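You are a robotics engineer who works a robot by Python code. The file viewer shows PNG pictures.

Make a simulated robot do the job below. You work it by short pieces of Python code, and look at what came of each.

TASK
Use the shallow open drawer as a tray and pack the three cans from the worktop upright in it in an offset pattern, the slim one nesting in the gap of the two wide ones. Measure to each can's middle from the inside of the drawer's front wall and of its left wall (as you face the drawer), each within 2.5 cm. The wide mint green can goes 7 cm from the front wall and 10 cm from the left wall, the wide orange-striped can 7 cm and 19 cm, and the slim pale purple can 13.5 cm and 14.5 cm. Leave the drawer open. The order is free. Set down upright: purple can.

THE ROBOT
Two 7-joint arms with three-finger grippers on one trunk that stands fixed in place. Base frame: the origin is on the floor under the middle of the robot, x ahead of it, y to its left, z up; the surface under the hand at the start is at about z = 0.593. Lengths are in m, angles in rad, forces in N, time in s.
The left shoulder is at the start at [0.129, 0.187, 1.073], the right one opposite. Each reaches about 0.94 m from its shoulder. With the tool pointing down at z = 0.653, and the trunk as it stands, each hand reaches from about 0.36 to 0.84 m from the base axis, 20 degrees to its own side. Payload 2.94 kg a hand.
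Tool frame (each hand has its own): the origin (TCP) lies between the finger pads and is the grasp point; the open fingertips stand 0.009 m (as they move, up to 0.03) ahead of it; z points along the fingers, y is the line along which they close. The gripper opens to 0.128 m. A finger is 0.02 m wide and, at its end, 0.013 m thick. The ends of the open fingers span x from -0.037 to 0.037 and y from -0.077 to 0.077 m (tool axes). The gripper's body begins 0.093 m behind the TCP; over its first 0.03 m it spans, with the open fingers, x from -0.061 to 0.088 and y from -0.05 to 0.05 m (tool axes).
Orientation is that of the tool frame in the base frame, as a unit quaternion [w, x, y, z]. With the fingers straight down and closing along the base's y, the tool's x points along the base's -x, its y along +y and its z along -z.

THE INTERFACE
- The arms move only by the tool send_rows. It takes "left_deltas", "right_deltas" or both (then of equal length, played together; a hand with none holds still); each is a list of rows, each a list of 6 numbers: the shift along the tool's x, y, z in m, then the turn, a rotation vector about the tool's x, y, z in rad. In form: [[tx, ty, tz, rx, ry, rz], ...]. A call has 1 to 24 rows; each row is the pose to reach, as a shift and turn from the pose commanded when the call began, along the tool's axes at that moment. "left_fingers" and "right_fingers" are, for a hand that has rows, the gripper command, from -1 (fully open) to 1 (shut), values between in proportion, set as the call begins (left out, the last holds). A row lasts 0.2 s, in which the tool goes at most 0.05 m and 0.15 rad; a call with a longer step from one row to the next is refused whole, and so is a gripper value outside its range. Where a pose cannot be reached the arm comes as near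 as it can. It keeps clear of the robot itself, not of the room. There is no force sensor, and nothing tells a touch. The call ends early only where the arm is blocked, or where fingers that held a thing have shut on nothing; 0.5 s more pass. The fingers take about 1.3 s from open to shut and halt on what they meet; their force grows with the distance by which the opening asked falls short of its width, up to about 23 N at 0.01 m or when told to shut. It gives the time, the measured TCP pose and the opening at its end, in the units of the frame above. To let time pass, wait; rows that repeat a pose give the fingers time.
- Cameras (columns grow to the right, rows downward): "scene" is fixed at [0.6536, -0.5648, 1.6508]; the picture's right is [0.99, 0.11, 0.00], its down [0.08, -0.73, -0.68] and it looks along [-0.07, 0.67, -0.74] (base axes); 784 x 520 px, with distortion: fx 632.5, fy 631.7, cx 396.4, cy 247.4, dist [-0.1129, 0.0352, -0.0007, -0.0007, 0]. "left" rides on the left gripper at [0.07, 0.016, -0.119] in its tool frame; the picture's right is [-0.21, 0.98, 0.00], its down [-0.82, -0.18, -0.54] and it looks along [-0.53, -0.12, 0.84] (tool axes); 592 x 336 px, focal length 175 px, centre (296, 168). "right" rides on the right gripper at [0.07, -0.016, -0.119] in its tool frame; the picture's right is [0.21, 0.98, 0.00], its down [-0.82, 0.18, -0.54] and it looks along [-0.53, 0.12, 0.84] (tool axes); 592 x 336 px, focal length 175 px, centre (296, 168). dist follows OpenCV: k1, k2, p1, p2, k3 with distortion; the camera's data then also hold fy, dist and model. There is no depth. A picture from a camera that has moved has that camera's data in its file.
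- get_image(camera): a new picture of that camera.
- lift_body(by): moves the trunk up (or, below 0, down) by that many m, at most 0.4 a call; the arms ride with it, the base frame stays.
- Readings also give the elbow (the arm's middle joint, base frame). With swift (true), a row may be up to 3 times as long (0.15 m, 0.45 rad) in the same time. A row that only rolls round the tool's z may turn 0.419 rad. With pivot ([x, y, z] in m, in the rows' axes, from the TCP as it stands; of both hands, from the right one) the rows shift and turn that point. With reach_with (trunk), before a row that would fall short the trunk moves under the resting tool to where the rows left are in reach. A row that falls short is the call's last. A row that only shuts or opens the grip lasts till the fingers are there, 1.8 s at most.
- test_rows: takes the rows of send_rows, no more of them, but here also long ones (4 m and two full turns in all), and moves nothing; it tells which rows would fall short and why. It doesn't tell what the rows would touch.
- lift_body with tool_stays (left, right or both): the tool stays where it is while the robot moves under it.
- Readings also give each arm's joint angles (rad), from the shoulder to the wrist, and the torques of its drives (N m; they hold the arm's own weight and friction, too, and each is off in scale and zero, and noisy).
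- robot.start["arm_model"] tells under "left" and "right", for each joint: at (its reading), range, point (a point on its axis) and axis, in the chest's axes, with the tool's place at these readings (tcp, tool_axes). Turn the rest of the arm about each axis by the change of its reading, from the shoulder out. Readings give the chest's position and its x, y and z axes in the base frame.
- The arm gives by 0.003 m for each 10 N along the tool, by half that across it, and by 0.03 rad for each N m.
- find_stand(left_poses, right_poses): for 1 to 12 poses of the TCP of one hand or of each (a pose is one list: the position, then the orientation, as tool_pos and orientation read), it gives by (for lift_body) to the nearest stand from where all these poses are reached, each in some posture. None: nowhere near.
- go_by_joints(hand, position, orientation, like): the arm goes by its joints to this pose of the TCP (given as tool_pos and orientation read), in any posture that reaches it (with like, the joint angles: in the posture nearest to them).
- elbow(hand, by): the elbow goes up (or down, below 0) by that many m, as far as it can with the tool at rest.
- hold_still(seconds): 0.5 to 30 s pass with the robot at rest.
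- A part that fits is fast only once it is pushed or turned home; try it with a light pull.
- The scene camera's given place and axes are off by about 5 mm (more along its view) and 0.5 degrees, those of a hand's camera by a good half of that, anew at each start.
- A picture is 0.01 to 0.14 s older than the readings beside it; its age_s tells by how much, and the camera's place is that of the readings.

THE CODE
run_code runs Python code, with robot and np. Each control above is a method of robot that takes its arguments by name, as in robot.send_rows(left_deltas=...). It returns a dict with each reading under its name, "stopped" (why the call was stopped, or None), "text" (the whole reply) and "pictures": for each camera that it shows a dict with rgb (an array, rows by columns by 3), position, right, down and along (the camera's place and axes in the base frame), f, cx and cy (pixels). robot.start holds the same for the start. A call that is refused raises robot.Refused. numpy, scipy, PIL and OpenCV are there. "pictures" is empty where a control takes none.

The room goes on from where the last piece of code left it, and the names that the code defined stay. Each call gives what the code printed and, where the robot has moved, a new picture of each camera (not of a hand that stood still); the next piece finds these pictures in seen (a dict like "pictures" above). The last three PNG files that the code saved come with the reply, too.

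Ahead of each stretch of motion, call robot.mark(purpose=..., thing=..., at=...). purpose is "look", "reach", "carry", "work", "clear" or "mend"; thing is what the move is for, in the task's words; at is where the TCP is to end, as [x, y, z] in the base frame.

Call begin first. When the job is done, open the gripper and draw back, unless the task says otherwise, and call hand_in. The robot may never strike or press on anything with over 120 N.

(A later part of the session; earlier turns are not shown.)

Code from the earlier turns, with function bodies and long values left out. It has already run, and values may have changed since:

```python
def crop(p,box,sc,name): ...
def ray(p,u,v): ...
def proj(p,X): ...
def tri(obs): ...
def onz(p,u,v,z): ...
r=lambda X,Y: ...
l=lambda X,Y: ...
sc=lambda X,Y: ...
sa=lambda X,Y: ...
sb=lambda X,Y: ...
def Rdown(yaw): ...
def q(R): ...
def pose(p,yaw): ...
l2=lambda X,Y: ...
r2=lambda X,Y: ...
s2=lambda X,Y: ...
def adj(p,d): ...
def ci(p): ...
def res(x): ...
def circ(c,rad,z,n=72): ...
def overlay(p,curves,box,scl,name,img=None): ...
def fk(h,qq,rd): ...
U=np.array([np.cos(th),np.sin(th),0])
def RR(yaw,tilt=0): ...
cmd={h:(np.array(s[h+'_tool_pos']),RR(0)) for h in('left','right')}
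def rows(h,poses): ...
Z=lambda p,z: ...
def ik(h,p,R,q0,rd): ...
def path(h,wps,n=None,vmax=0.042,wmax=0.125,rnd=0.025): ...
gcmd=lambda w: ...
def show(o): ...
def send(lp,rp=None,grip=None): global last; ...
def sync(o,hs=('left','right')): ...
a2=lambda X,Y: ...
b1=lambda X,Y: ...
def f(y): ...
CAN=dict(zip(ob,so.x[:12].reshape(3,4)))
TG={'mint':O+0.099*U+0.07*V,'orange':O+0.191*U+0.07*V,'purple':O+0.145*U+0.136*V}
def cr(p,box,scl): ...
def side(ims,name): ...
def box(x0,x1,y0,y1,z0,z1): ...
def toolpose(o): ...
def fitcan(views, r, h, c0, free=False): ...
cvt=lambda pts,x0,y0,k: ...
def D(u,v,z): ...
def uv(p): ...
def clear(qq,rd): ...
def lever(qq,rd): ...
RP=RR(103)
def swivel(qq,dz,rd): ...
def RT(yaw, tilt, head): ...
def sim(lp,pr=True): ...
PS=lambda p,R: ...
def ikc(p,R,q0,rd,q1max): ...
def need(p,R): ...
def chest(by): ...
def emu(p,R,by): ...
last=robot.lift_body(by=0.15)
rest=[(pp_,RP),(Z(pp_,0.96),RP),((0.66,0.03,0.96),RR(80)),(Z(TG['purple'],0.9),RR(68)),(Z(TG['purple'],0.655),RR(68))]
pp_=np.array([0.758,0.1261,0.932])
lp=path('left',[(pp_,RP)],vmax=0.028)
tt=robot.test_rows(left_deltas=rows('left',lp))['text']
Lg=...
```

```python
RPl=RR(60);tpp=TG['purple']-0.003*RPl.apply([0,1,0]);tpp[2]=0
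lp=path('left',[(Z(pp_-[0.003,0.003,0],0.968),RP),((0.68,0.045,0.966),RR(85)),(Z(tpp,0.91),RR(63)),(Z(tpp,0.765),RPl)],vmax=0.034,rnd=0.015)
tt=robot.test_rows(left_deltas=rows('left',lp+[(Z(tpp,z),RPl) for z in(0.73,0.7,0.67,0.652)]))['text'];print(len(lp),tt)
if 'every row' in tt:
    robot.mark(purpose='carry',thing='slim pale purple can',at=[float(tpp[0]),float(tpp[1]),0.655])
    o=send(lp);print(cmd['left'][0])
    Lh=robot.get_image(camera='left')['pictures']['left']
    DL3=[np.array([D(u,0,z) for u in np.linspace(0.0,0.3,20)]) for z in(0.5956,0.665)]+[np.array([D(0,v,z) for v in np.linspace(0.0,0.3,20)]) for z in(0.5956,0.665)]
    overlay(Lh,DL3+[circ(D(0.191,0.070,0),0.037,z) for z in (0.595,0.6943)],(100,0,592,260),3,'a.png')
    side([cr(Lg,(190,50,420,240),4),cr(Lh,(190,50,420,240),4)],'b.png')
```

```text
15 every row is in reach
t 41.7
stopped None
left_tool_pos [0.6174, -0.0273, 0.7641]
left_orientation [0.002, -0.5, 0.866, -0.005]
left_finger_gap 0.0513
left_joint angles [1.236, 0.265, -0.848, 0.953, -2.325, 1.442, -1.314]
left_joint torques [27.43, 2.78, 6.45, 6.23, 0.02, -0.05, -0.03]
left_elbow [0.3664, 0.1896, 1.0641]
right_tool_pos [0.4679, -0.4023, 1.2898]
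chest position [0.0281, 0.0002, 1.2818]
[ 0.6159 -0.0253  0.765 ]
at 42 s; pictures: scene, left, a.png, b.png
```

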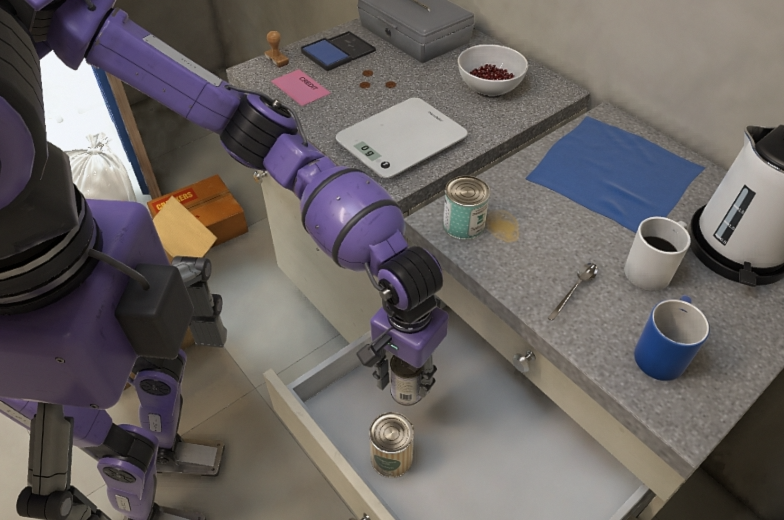

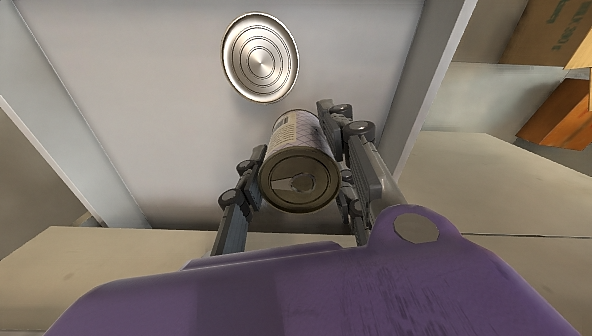

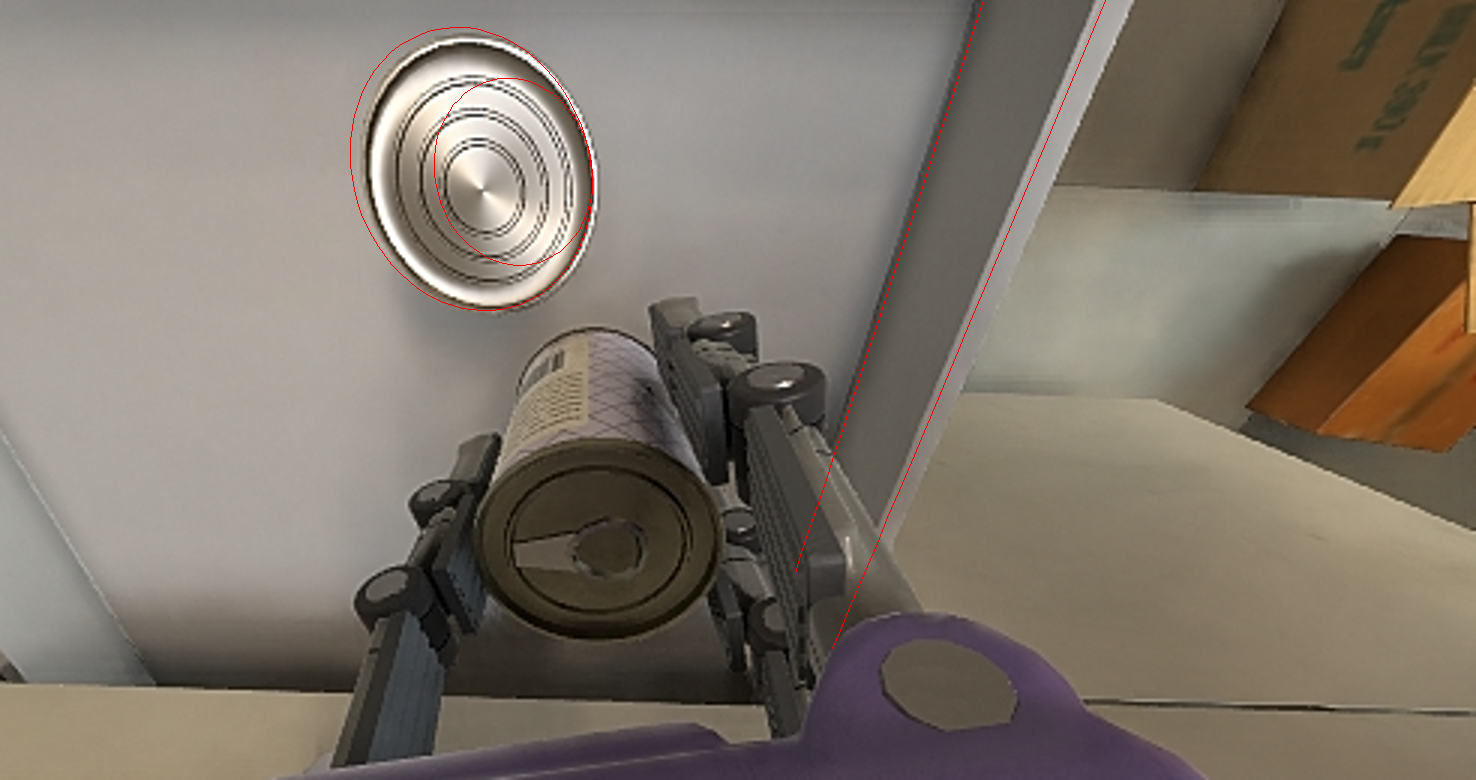

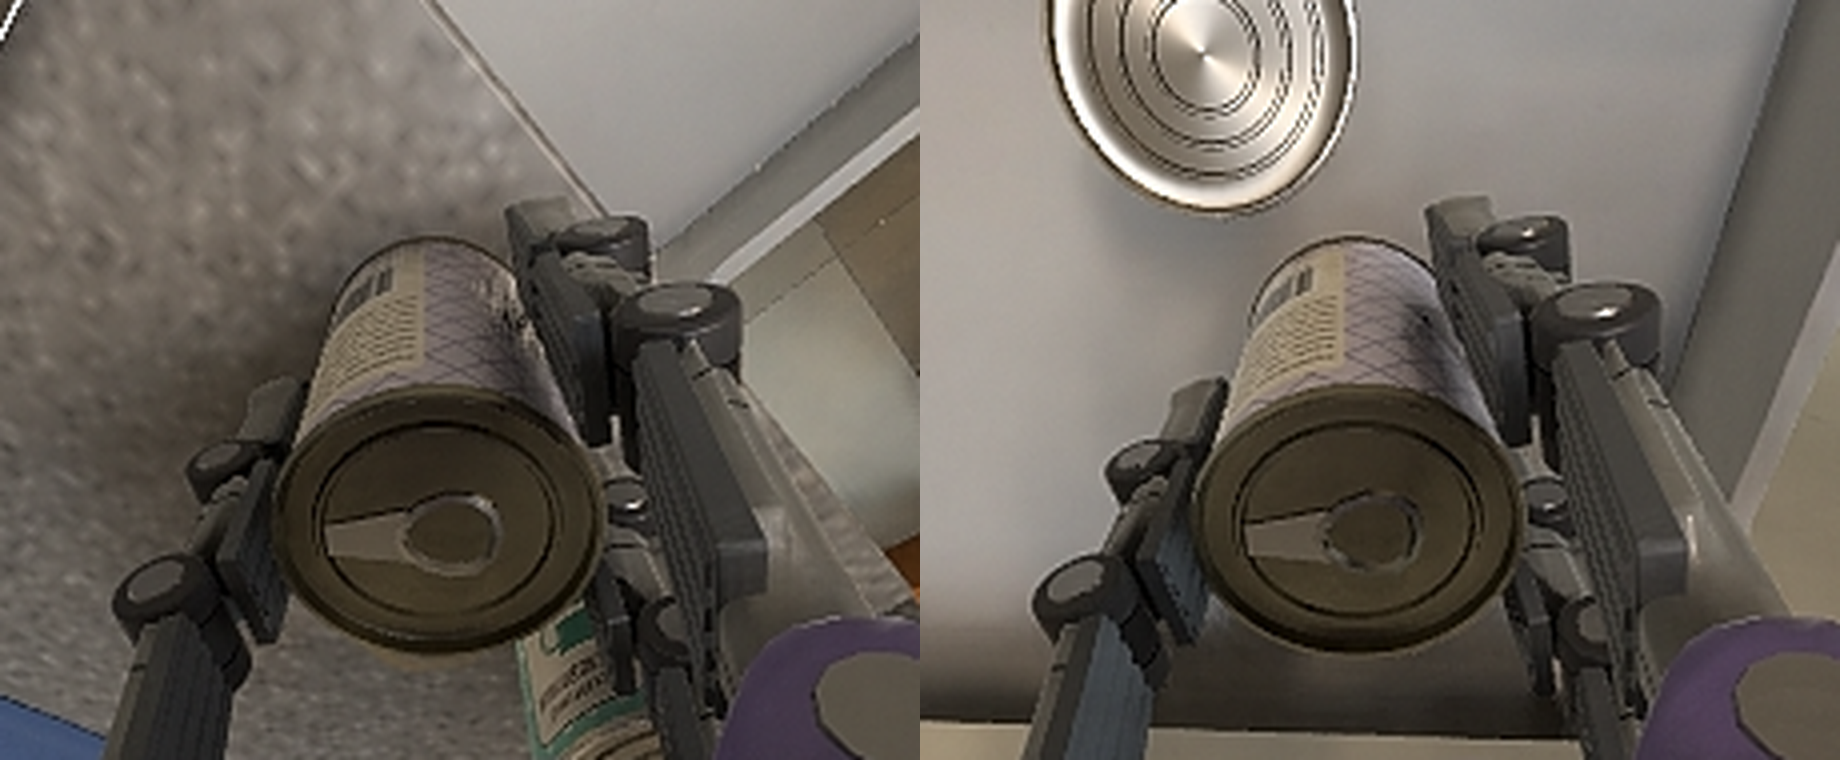

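```python
tq0=last['left_joint torques']
cmd['left']=(np.array(last['left_tool_pos']),cmd['left'][1])
lp=path('left',[(Z(tpp,0.658),RPl)],vmax=0.026)+[(Z(tpp,0.654),RPl)]
o=send(lp);print(cmd['left'][0],lever(o['left_joint angles'],o))
Lh=robot.get_image(camera='left')['pictures']['left'];Sh=robot.get_image(camera='scene')['pictures']['scene']
side([cr(Lh,(190,50,420,240),4),cr(Sh,(350,350,460,480),6)],'b.png')
```

```text
t 43.7
stopped None
left_tool_pos [0.6163, -0.0263, 0.6549]
left_orientation [0.002, -0.5, 0.866, -0.006]
left_finger_gap 0.0513
left_joint angles [1.299, 0.028, -0.876, 0.309, -2.281, 1.075, -1.566]
left_joint torques [25.73, 2.18, 1.93, 4.9, -0.04, 0.09, 0.01]
left_elbow [0.3541, 0.1021, 1.0701]
right_tool_pos [0.4679, -0.4027, 1.2895]
chest position [0.0281, -0.0001, 1.2818]
[ 0.6159 -0.0253  0.654 ] [ 0.5583  0.0312  0.0701  0.1808  0.     -0.0025 -0.    ]
at 44 s; pictures: scene, left, b.png
```

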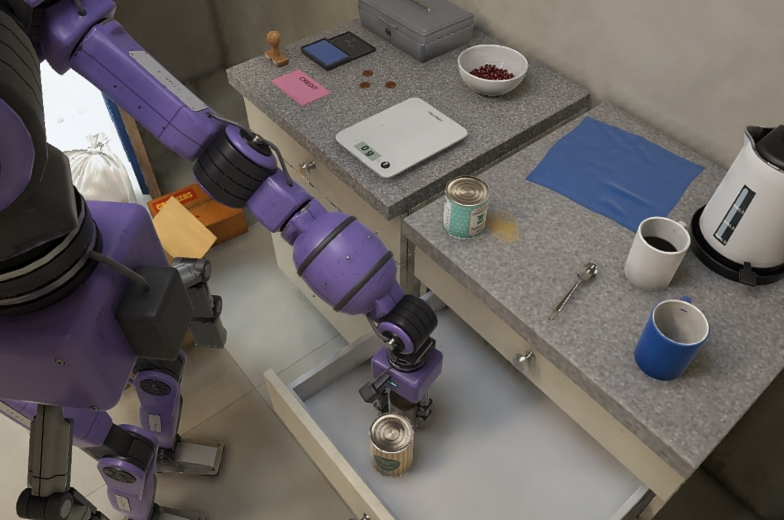

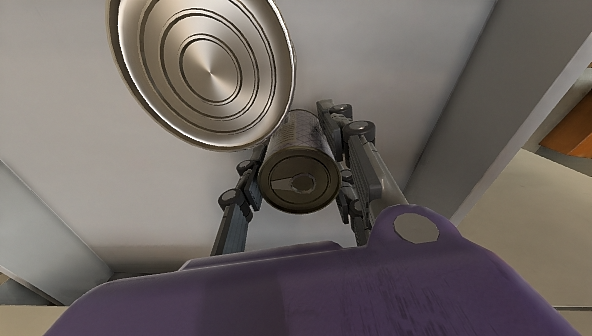

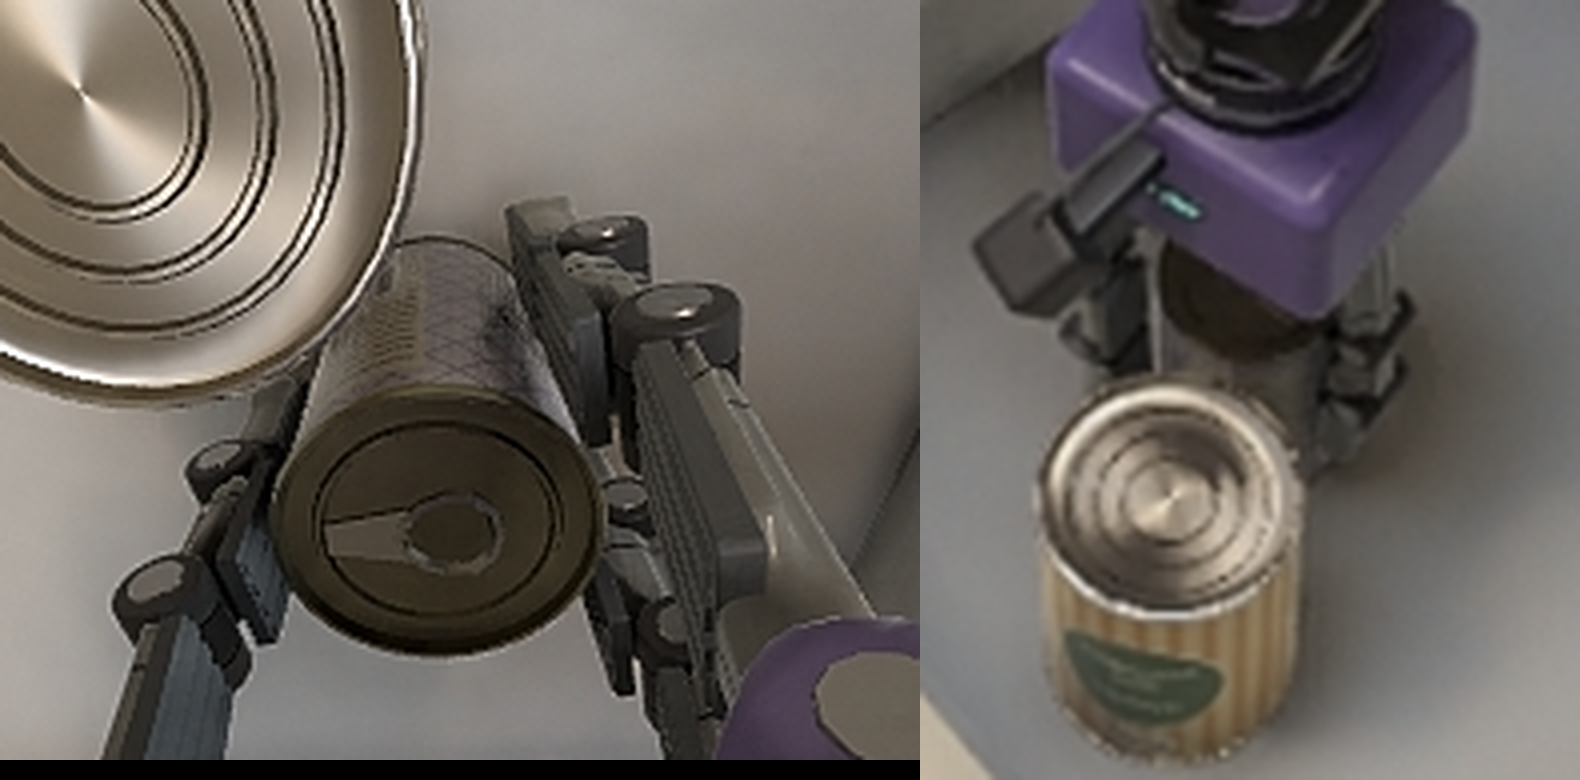

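```python
robot.mark(purpose='clear',thing='slim pale purple can',at=[float(tpp[0]),float(tpp[1]),0.78])
o=send([cmd['left']],grip=gcmd(0.105))
lp=path('left',[(Z(tpp,0.78),RPl)],vmax=0.034)
o=send(lp)
L9=robot.get_image(camera='left')['pictures']['left']
RM=RR(15);cmx=np.array([0.6932,0.213]);pm=Z(cmx,0.928)-0.002*RM.apply([0,1,0])
if not o['stopped']:
    lp=path('left',[((0.617,-0.01,0.93),RR(48)),((0.645,0.09,1.0),RR(32)),(Z(pm,1.0),RM)],rnd=0.03)
    tt=robot.test_rows(left_deltas=rows('left',lp+[(pm,RM)]))['text'];print(len(lp),tt)
    if 'every row' in tt:
        robot.mark(purpose='reach',thing='wide mint green can',at=[float(a) for a in pm])
        o=send(lp);print(cmd['left'][0])
        Lh=robot.get_image(camera='left')['pictures']['left']
        overlay(Lh,[circ(cmx,0.037,z) for z in (0.871,0.9508)],(190,40,420,220),5,'a.png')
overlay(L9,[circ(D(0.191,0.070,0),0.037,0.6943),circ(D(0.145,0.136,0),0.0289,0.6805)],(200,0,380,170),6,'b.png')
```

```text
t 44.6
stopped None
left_tool_pos [0.6158, -0.0263, 0.6545]
left_orientation [0.003, -0.5, 0.866, -0.002]
left_finger_gap 0.1042
left_joint angles [1.307, 0.016, -0.876, 0.278, -2.278, 1.068, -1.576]
left_joint torques [25.58, 2.14, 1.98, 4.91, -0.02, 0.11, 0.01]
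left_elbow [0.3533, 0.0954, 1.0719]
right_tool_pos [0.4677, -0.4026, 1.2895]
chest position [0.0279, -0.0, 1.2818]
t 46.5
stopped None
left_tool_pos [0.6172, -0.0268, 0.7816]
left_orientation [-0.002, -0.5, 0.866, -0.002]
left_finger_gap 0.1042
left_joint angles [1.239, 0.29, -0.836, 1.009, -2.314, 1.489, -1.297]
left_joint torques [25.31, 3.73, 7.0, 5.87, 0.12, 0.18, 0.05]
left_elbow [0.3684, 0.1968, 1.0695]
right_tool_pos [0.4677, -0.4024, 1.2897]
chest position [0.0279, 0.0002, 1.2819]
13 every row is in reach
t 49.5
stopped None
left_tool_pos [0.694, 0.2115, 1.0003]
left_orientation [0.001, -0.13, 0.991, -0.002]
left_finger_gap 0.1042
left_joint angles [1.447, 0.841, -0.824, 1.157, -1.888, 1.688, -2.34]
left_joint torques [27.15, 10.14, 9.68, 2.76, 0.04, 0.14, -0.02]
left_elbow [0.3922, 0.3606, 1.2079]
right_tool_pos [0.4676, -0.4022, 1.2899]
chest position [0.0284, 0.0007, 1.2819]
[0.6937 0.2111 1.    ]
at 49 s; pictures: scene, left, a.png, b.png
```

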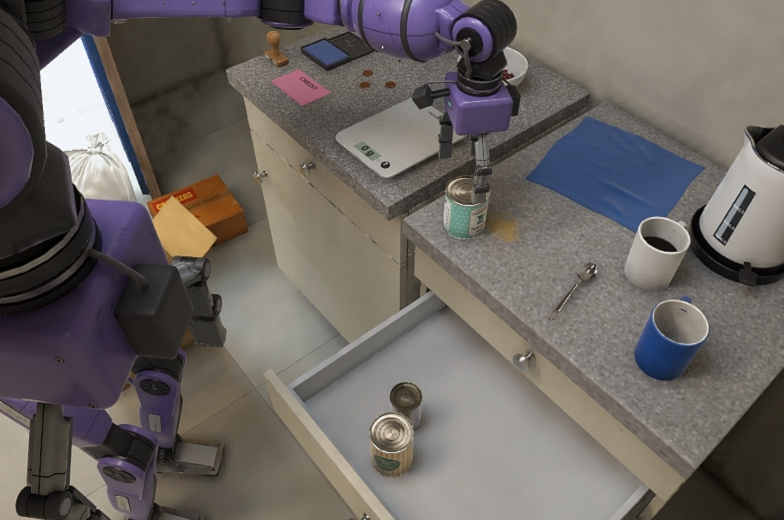

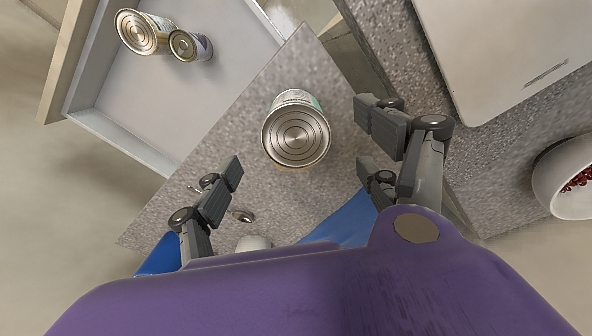

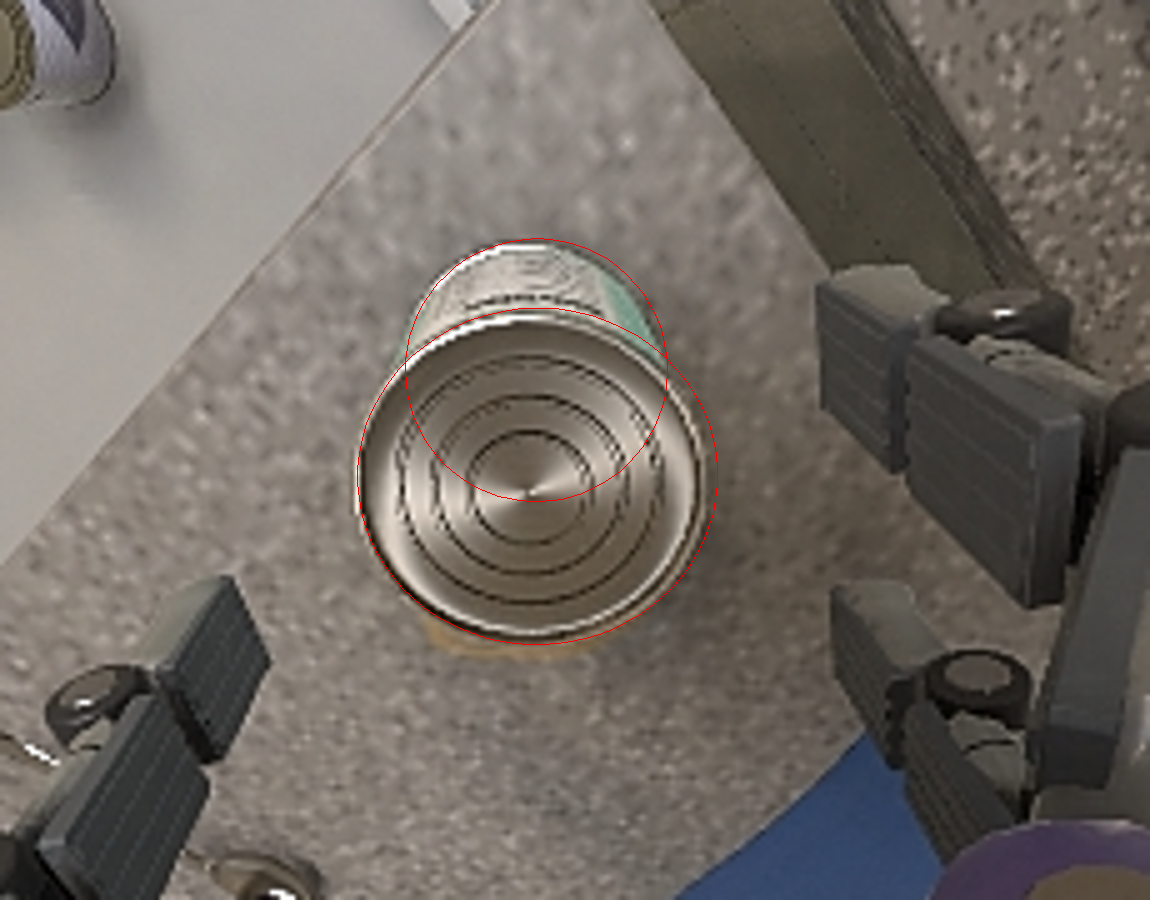

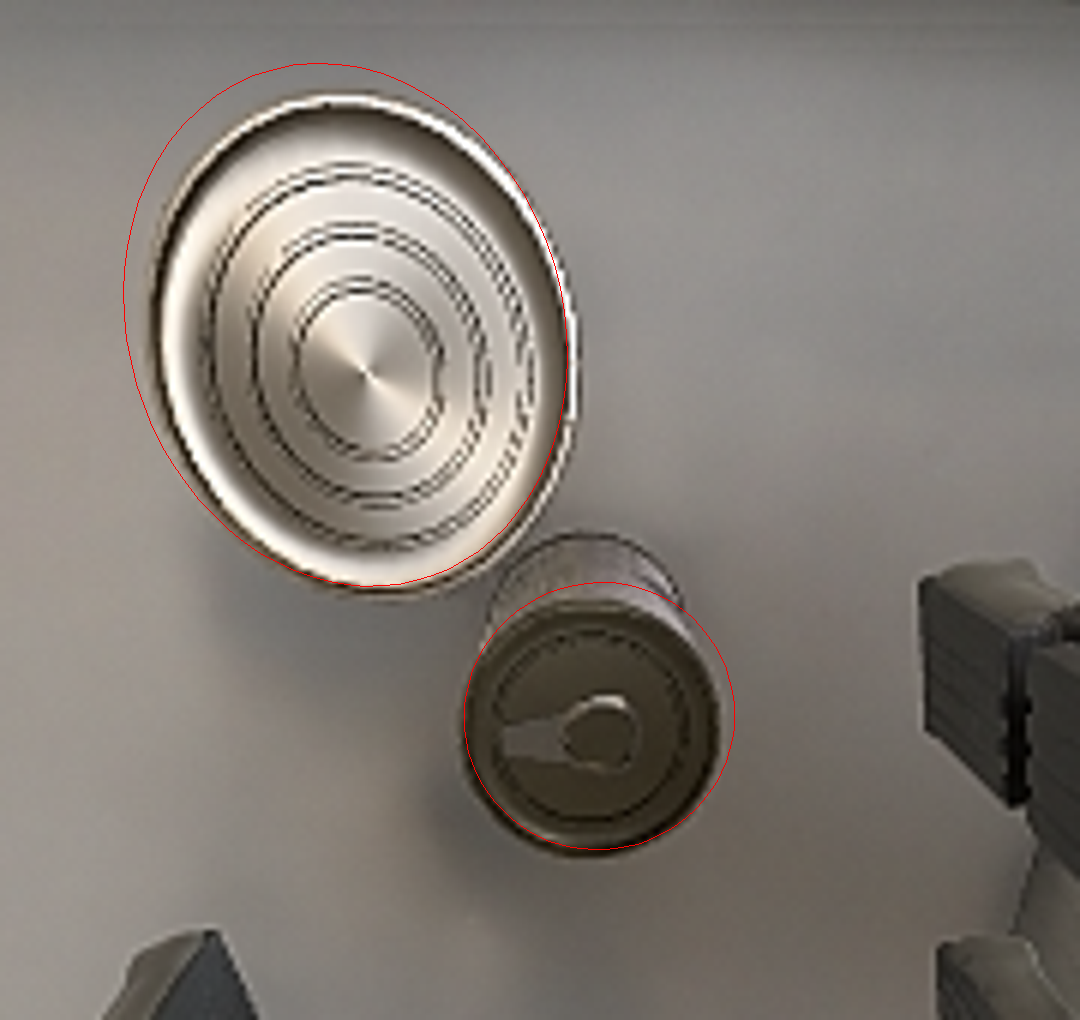

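```python
pm=np.array([0.6935,0.2103,0.926])
lp=path('left',[(pm,RM)],vmax=0.028)
o=send(lp)
if not o['stopped'] and np.linalg.norm(np.array(o['left_tool_pos'])-pm)<0.005:
    o=send([cmd['left']],grip=1.0);g_mi=o
    Lg=robot.get_image(camera='left')['pictures']['left']
    overlay(Lg,[circ(cmx,0.037,z) for z in (0.871,0.9508)],(190,60,420,240),5,'a.png')
```

```text
t 50.8
stopped None
left_tool_pos [0.692, 0.212, 0.9268]
left_orientation [0.001, -0.131, 0.991, -0.002]
left_finger_gap 0.1042
left_joint angles [1.365, 0.789, -0.843, 1.1, -1.946, 1.58, -2.37]
left_joint torques [26.49, 11.47, 9.12, 3.81, -0.05, 0.02, 0.08]
left_elbow [0.3819, 0.3506, 1.1702]
right_tool_pos [0.4677, -0.4024, 1.2898]
chest position [0.0287, 0.0005, 1.2815]
t 52.2
stopped None
left_tool_pos [0.6913, 0.212, 0.9281]
left_orientation [0.002, -0.131, 0.991, -0.002]
left_finger_gap 0.07
left_joint angles [1.365, 0.789, -0.841, 1.101, -1.944, 1.578, -2.37]
left_joint torques [27.24, 10.46, 8.51, 2.86, -0.05, 0.24, 0.04]
left_elbow [0.3819, 0.3506, 1.1702]
right_tool_pos [0.4677, -0.4023, 1.2897]
chest position [0.0287, 0.0006, 1.2815]
at 52 s; pictures: scene, left, a.png
```

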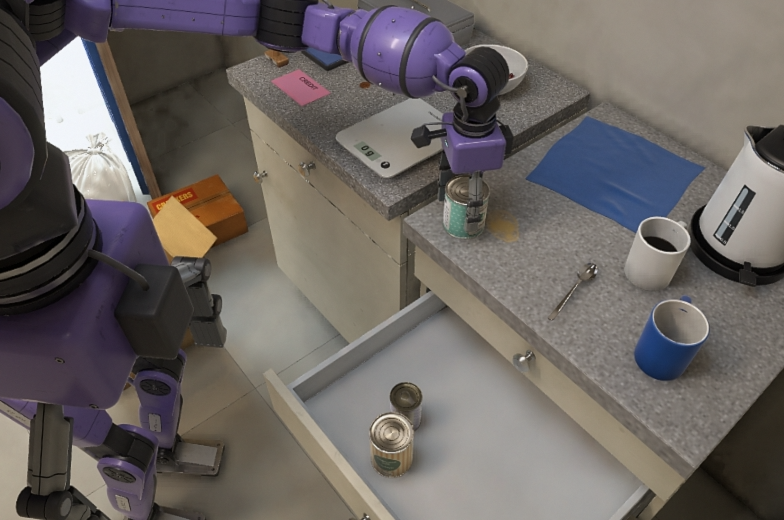

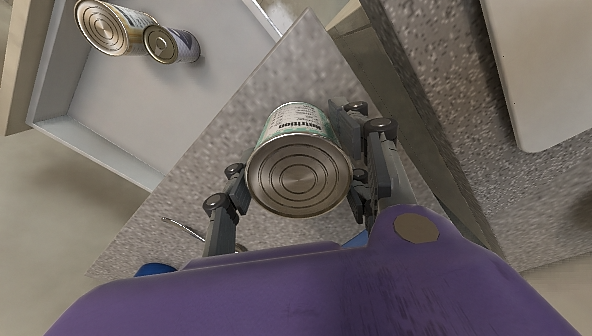

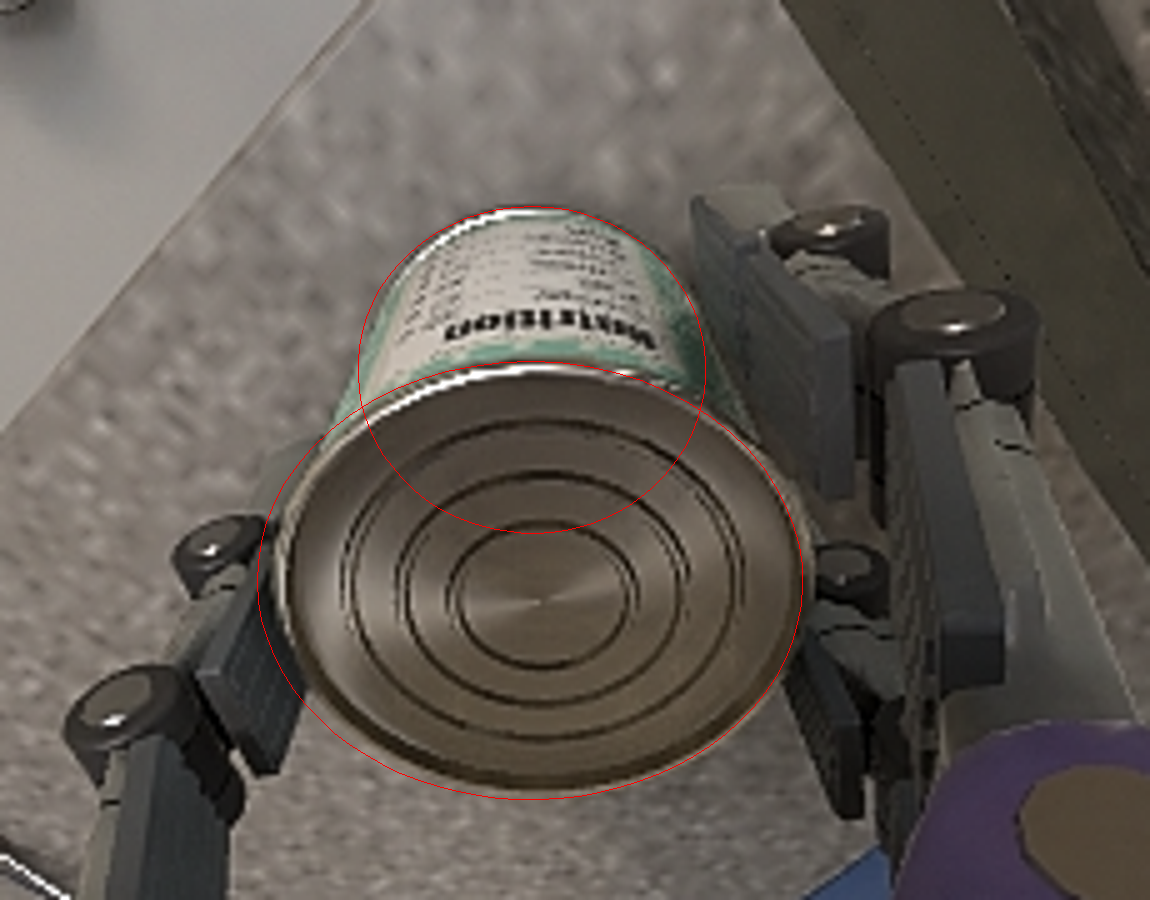

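```python
RMl=RR(0);tm=TG['mint']-0.002*RMl.apply([0,1,0])-0.001*U;tm[2]=0
cmd['left']=(np.array(last['left_tool_pos']),cmd['left'][1])
lp=path('left',[((0.689,0.208,0.965),RM),((0.60,0.07,0.962),RR(7)),(Z(tm,0.89),RMl),(Z(tm,0.765),RMl)],vmax=0.034,rnd=0.016)
tt=robot.test_rows(left_deltas=rows('left',lp+[(Z(tm,z),RMl) for z in(0.73,0.7,0.67,0.648)]))['text'];print(len(lp),tt)
if 'every row' in tt:
    robot.mark(purpose='carry',thing='wide mint green can',at=[float(tm[0]),float(tm[1]),0.651])
    o=send(lp);print(cmd['left'][0])
    Lh=robot.get_image(camera='left')['pictures']['left']
    overlay(Lh,DL3+[circ(D(0.191,0.070,0),0.037,0.6943),circ(D(0.145,0.136,0),0.0289,0.6805)],(100,0,500,260),3,'a.png')
    side([cr(Lg,(190,50,420,240),4),cr(Lh,(190,50,420,240),4)],'b.png')
```

```text
17 every row is in reach
t 56.0
stopped None
left_tool_pos [0.5374, -0.0431, 0.763]
left_orientation [0.001, -0.002, 1.0, -0.002]
left_finger_gap 0.07
left_joint angles [1.21, 0.41, -1.103, 1.319, -2.199, 1.435, -2.046]
left_joint torques [24.9, 2.75, 9.09, 6.22, -0.05, 0.16, 0.04]
left_elbow [0.3616, 0.2409, 1.0646]
right_tool_pos [0.4679, -0.4023, 1.2897]
chest position [0.0288, 0.0006, 1.2818]
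[ 0.5334 -0.0397  0.765 ]
at 56 s; pictures: scene, left, a.png, b.png
```

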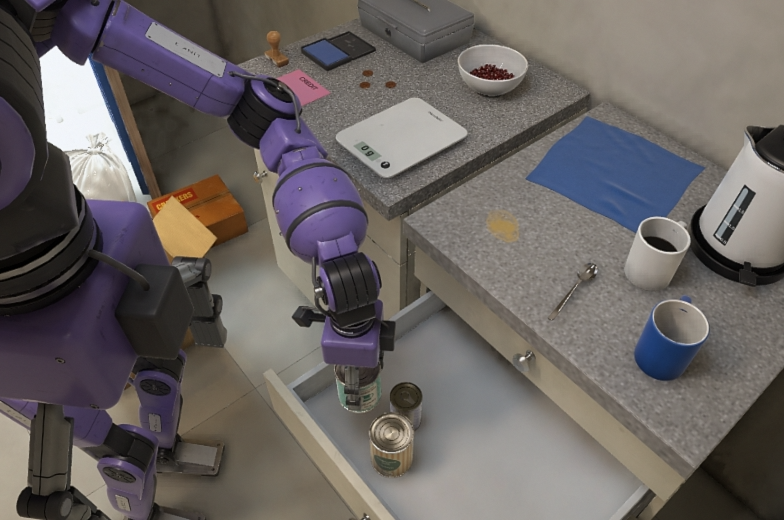

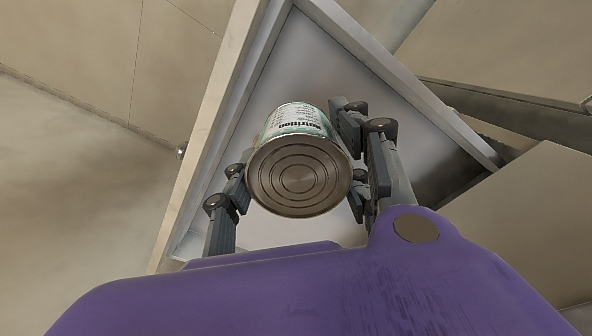

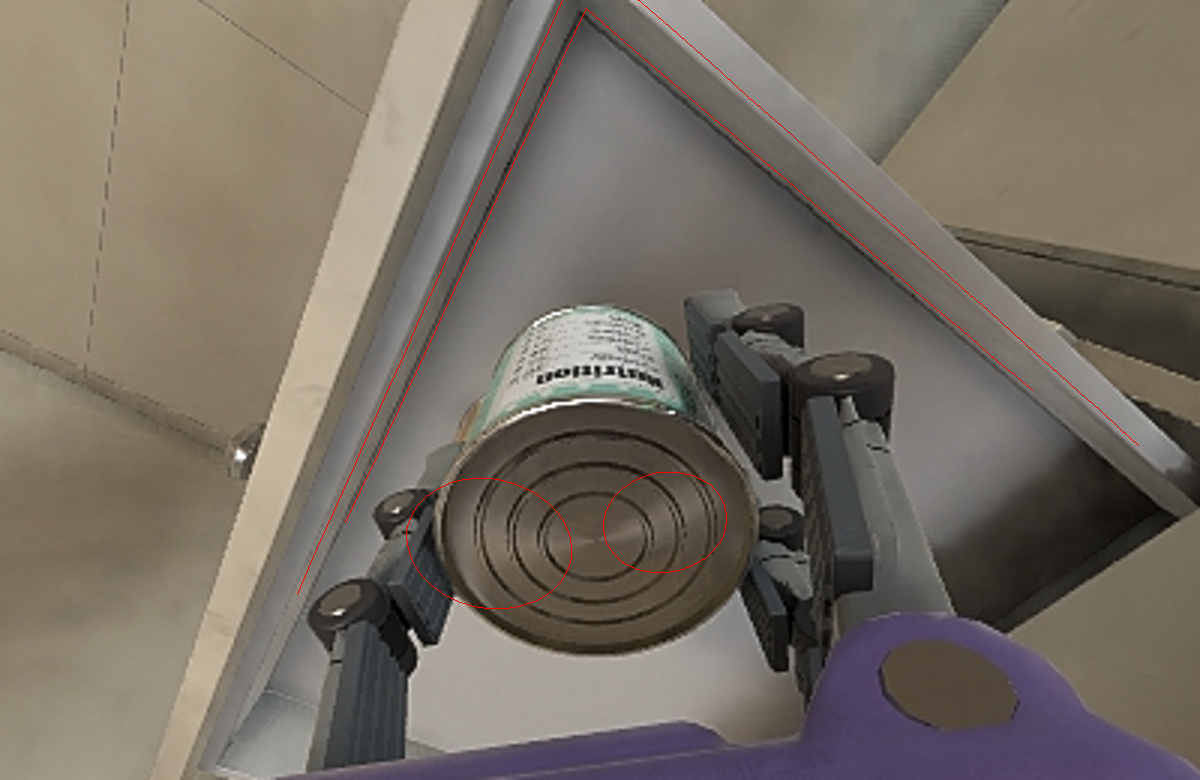

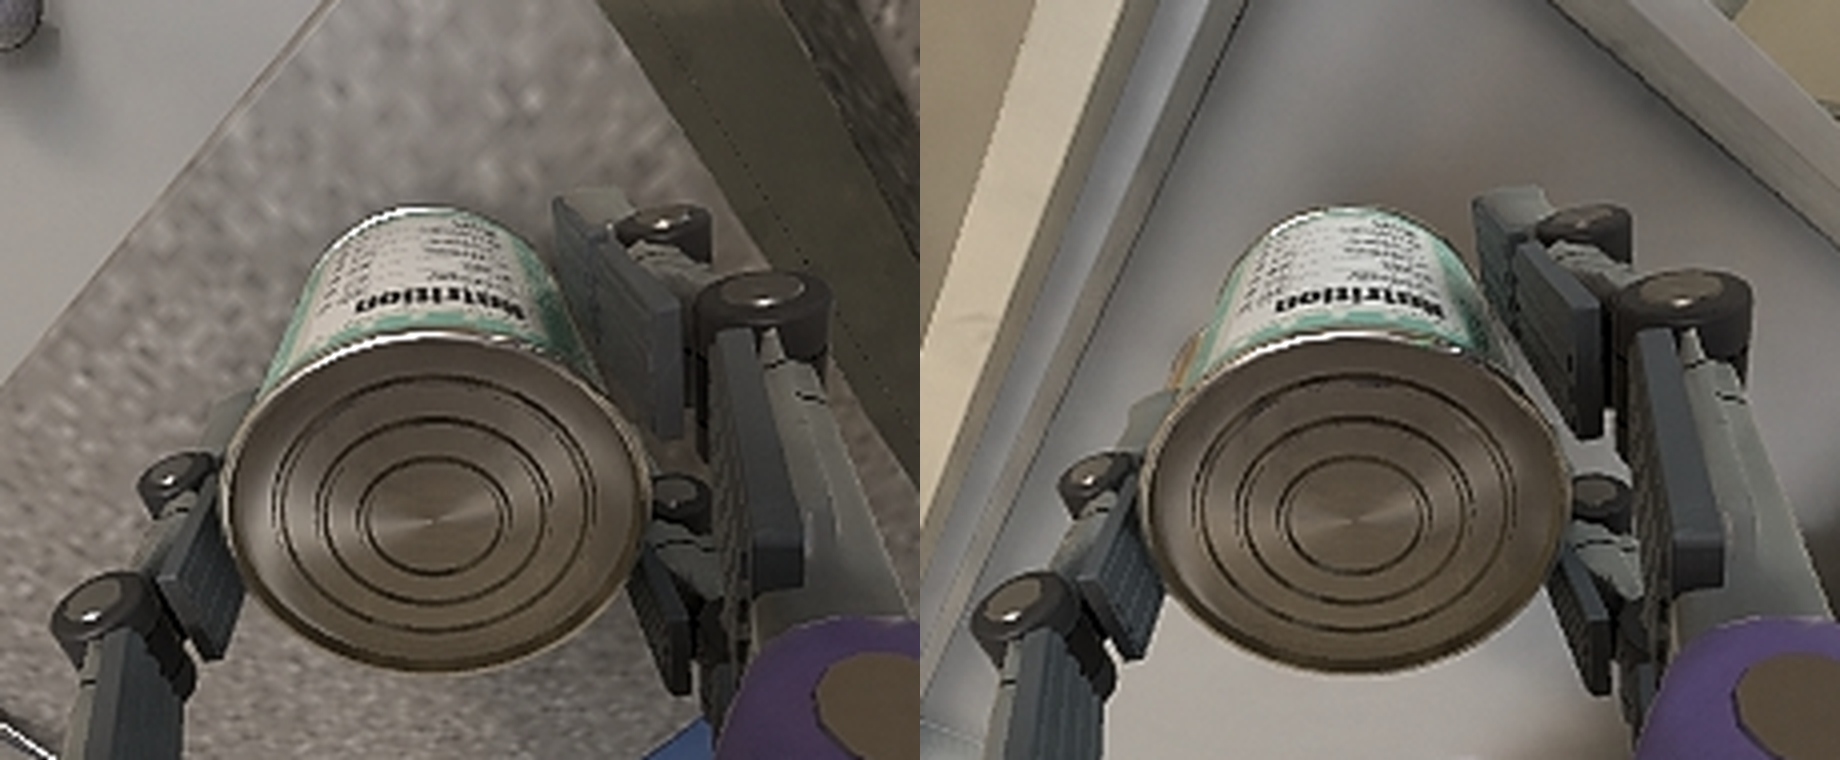

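```python
cmd['left']=(np.array(last['left_tool_pos']),cmd['left'][1])
lp=path('left',[(Z(tm,0.745),RMl),(Z(tm,0.654),RMl)],vmax=0.026,rnd=0.005)+[(Z(tm,0.6497),RMl)]
o=send(lp);print(cmd['left'][0],lever(o['left_joint angles'],o))
Lh=robot.get_image(camera='left')['pictures']['left'];Sh=robot.get_image(camera='scene')['pictures']['scene']
side([cr(Lh,(190,50,420,240),4),cr(Sh,(310,350,440,480),6)],'b.png')
```

```text
t 58.2
stopped None
left_tool_pos [0.5314, -0.0406, 0.6492]
left_orientation [0.001, -0.002, 1.0, -0.002]
left_finger_gap 0.07
left_joint angles [1.134, 0.265, -1.159, 0.972, -2.26, 1.197, -2.182]
left_joint torques [24.04, 1.78, 6.84, 6.3, -0.1, 0.05, 0.09]
left_elbow [0.3346, 0.196, 1.0277]
right_tool_pos [0.468, -0.4025, 1.2896]
chest position [0.0284, 0.0005, 1.2813]
[ 0.5334 -0.0397  0.6497] [ 0.4778 -0.0388  0.2099  0.1891  0.0005 -0.0009 -0.    ]
at 58 s; pictures: scene, left, b.png
```

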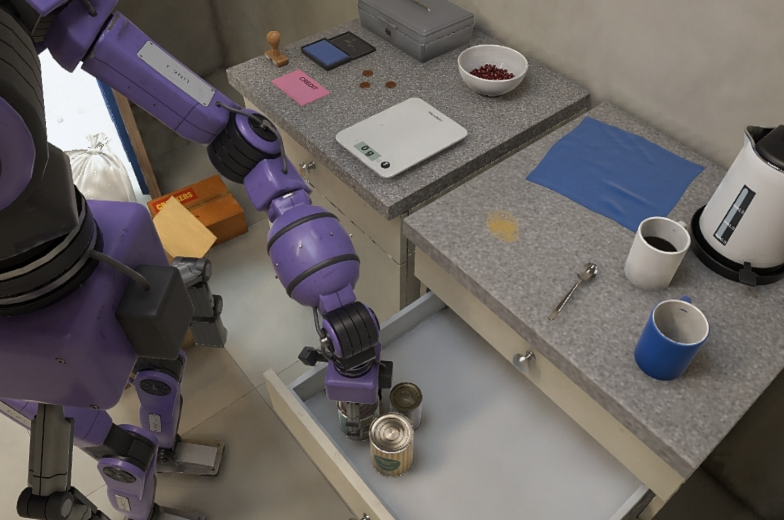

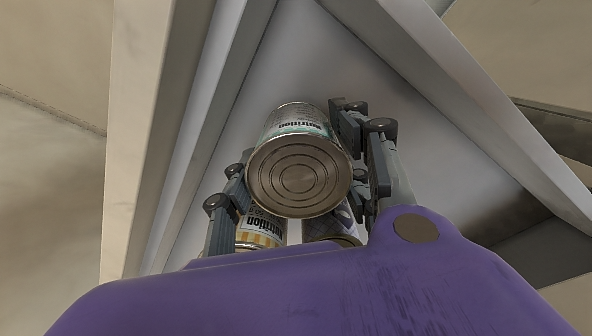

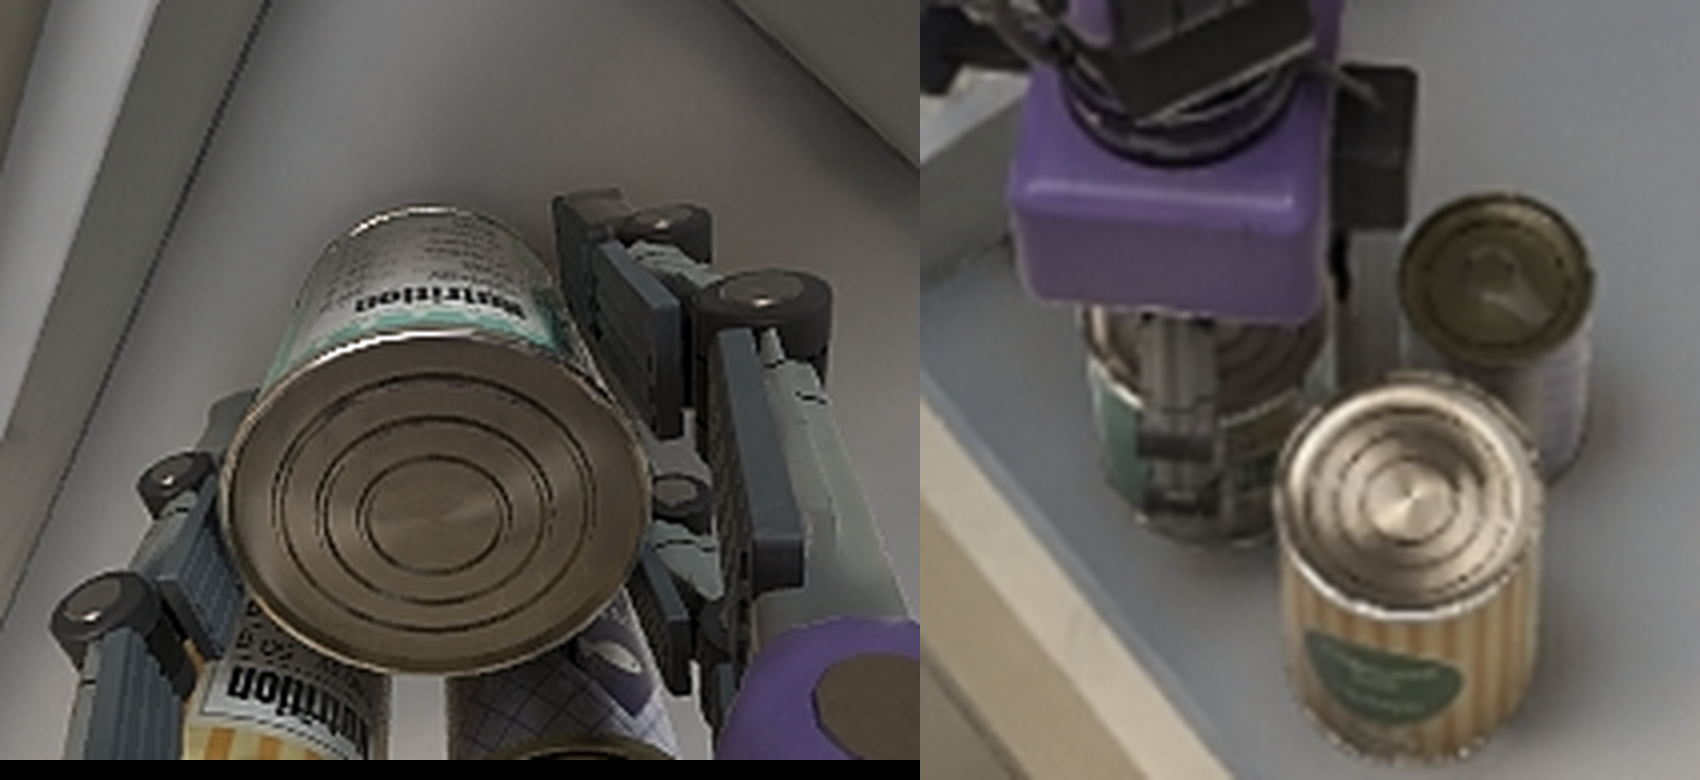

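```python
dat=[('e',[1.445,0.778,-1.319,1.829,-2.335,0.878,-2.398],[23.47,7.12,11.27,3.55]),
('e',[1.609,0.44,-0.511,0.623,-2.318,1.73,-1.012],[30.5,9.13,4.42,6.73]),
('e',[1.578,0.375,-0.557,0.464,-2.32,1.56,-1.068],[30.31,9.2,3.42,6.25]),
('e',[1.307,0.016,-0.876,0.278,-2.278,1.068,-1.576],[25.58,2.14,1.98,4.91]),
('e',[1.239,0.29,-0.836,1.009,-2.314,1.489,-1.297],[25.31,3.73,7.0,5.87]),
('e',[1.447,0.841,-0.824,1.157,-1.888,1.688,-2.34],[27.15,10.14,9.68,2.76]),
('e',[1.365,0.789,-0.843,1.1,-1.946,1.58,-2.37],[26.49,11.47,9.12,3.81]),
('purple held',[1.236,0.265,-0.848,0.953,-2.325,1.442,-1.314],[27.43,2.78,6.45,6.23]),
('mint held',[1.21,0.41,-1.103,1.319,-2.199,1.435,-2.046],[24.9,2.75,9.09,6.22]),
('now',last['left_joint angles'],last['left_joint torques'][:4])]
def JJ(qq):
    qq=np.array(qq);zz=lambda x_:(lambda r_:np.array([r_[2][3,2],r_[2][5,2],r_[0][2]]))(fk('left',x_,last))
    return np.array([(zz(qq+1e-5*np.eye(7)[i])-zz(qq))/1e-5 for i in range(4)])
for j in (0,2,3):
    A=np.array([np.r_[JJ(d[1])[j,:2],1] for d in dat]);b=np.array([d[2][j]-8*JJ(d[1])[j,2] for d in dat])
    c=np.linalg.lstsq(A[:7],b[:7],rcond=1e-4)[0];print(j+1,c,(b-A@c).round(2),JJ(dat[-1][1])[j,2])
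overlay(Lh,DL3,(100,0,592,300),3,'a.png')
```

```text
1 [32.0565 17.0491  1.9692] [-0.    0.08 -0.09  0.2  -0.22  0.25 -0.21  1.95  1.58  1.54] 0.47780965108934476
3 [-26.814   23.4563   0.5513] [-0.32 -0.12 -0.06  0.02  0.17  0.24  0.08 -0.04  0.41  0.3 ] 0.20992859260937632
4 [ 0.     17.7548  0.4098] [ 0.28  0.37 -0.05 -0.03 -0.34 -0.45  0.21  0.03  0.87  1.03] 0.18910139821803892
at 58 s; pictures: a.png
```

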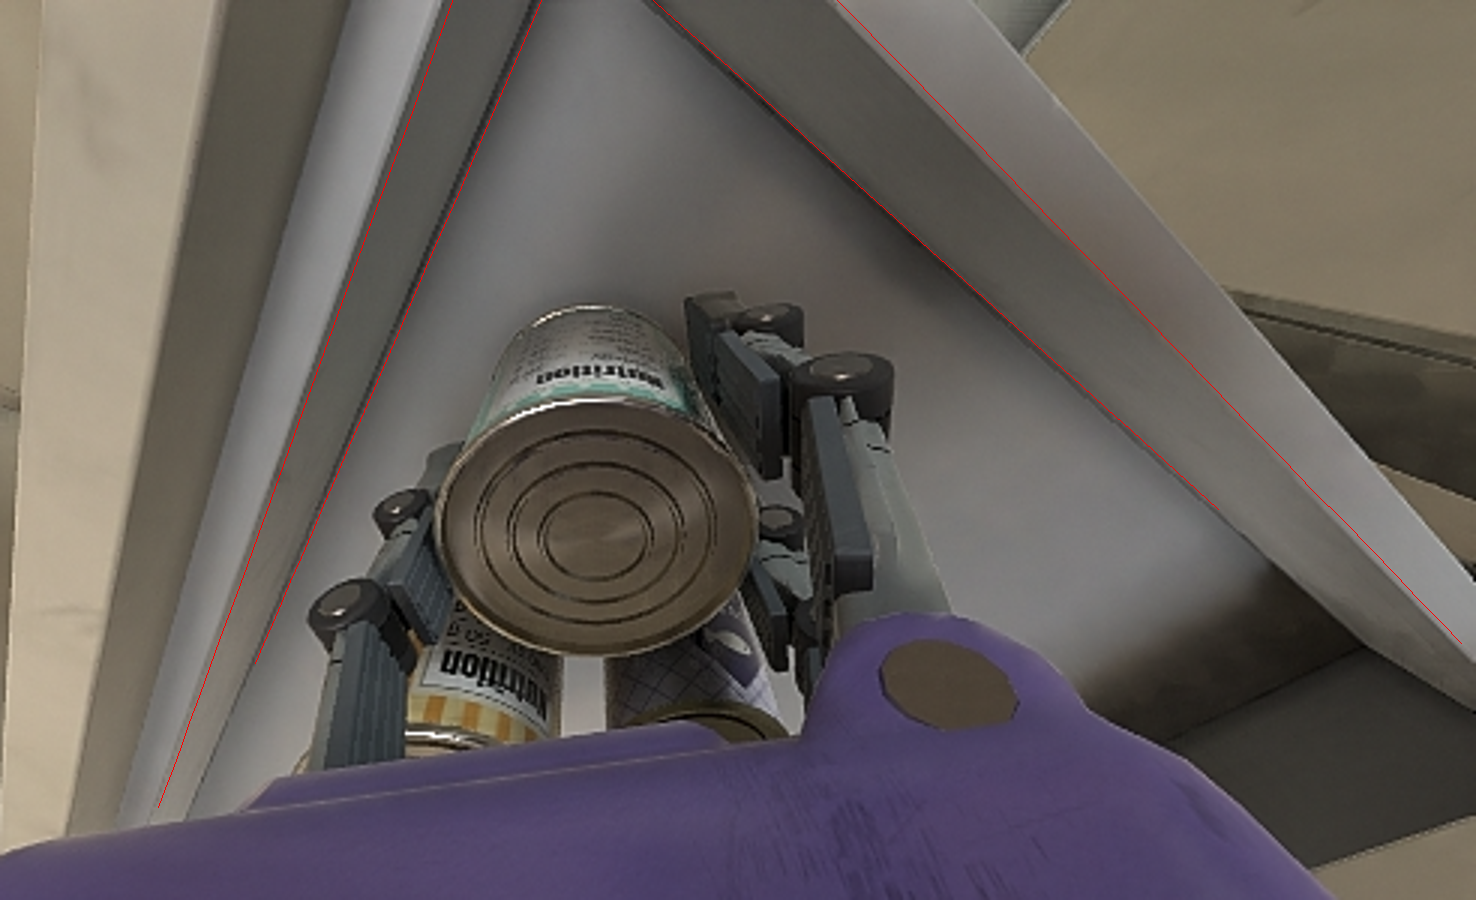

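```python
A=np.array([np.r_[JJ(d[1])[0,:2],1] for d in dat[:7]]);b=np.array([d[2][0]-8*JJ(d[1])[0,2] for d in dat[:7]]);c1=np.linalg.lstsq(A,b,rcond=1e-4)[0]
def load(o):
    J=JJ(o['left_joint angles'])[0];return (o['left_joint torques'][0]-8*J[2]-np.r_[J[:2],1]@c1)/J[2]
o=send([(Z(tm,0.6472),RMl)]);print('load',load(o))
if load(o)<1.8:
    robot.mark(purpose='clear',thing='wide mint green can',at=[0.49,0.05,0.92])
    o=send([cmd['left']],grip=gcmd(0.088))
    lp=path('left',[(Z(tm,0.76),RMl)],vmax=0.03);o=send(lp)
    L10=robot.get_image(camera='left')['pictures']['left']
    lp=path('left',[(Z(tm,0.80),RMl),((0.49,0.05,0.92),RMl)])
    tt=robot.test_rows(left_deltas=rows('left',lp))['text'];print(tt)
    if 'every row' in tt and not o['stopped']:o=send(lp,grip=-1.0)
```

```text
t 58.7
stopped None
left_tool_pos [0.5318, -0.0404, 0.6489]
left_orientation [0.001, -0.002, 1.0, -0.002]
left_finger_gap 0.07
left_joint angles [1.134, 0.265, -1.159, 0.969, -2.258, 1.194, -2.183]
left_joint torques [23.15, 1.17, 6.71, 4.78, 0.0, -0.31, -0.08]
left_elbow [0.3346, 0.196, 1.0277]
right_tool_pos [0.4677, -0.4024, 1.2898]
chest position [0.028, 0.0006, 1.2814]
load 1.322198152313702
t 59.6
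stopped None
left_tool_pos [0.5325, -0.0403, 0.6475]
left_orientation [0.001, -0.002, 1.0, -0.002]
left_finger_gap 0.0885
left_joint angles [1.134, 0.262, -1.159, 0.96, -2.258, 1.189, -2.187]
left_joint torques [21.6, 1.98, 6.13, 5.27, -0.07, 0.04, 0.05]
left_elbow [0.3346, 0.1957, 1.0269]
right_tool_pos [0.4674, -0.4022, 1.2898]
chest position [0.0298, 0.0017, 1.2815]
t 61.4
stopped None
left_tool_pos [0.5316, -0.0368, 0.7616]
left_orientation [0.001, -0.002, 1.0, -0.002]
left_finger_gap 0.0885
left_joint angles [1.197, 0.424, -1.107, 1.344, -2.204, 1.431, -2.037]
left_joint torques [22.89, 2.95, 8.38, 5.27, 0.05, 0.05, 0.01]
left_elbow [0.3604, 0.2484, 1.0615]
right_tool_pos [0.4677, -0.4023, 1.2897]
chest position [0.03, 0.0016, 1.2815]
every row is in reach
t 63.5
stopped None
left_tool_pos [0.4859, 0.0515, 0.9201]
left_orientation [0.002, -0.002, 1.0, -0.002]
left_finger_gap 0.1277
left_joint angles [1.213, 0.778, -0.941, 1.915, -1.995, 1.705, -1.881]
left_joint torques [21.35, 7.48, 9.54, 3.69, 0.12, 0.21, -0.05]
left_elbow [0.3548, 0.3628, 1.1261]
right_tool_pos [0.4677, -0.4023, 1.2897]
chest position [0.0299, 0.0016, 1.2818]
at 63 s; pictures: scene, left
```

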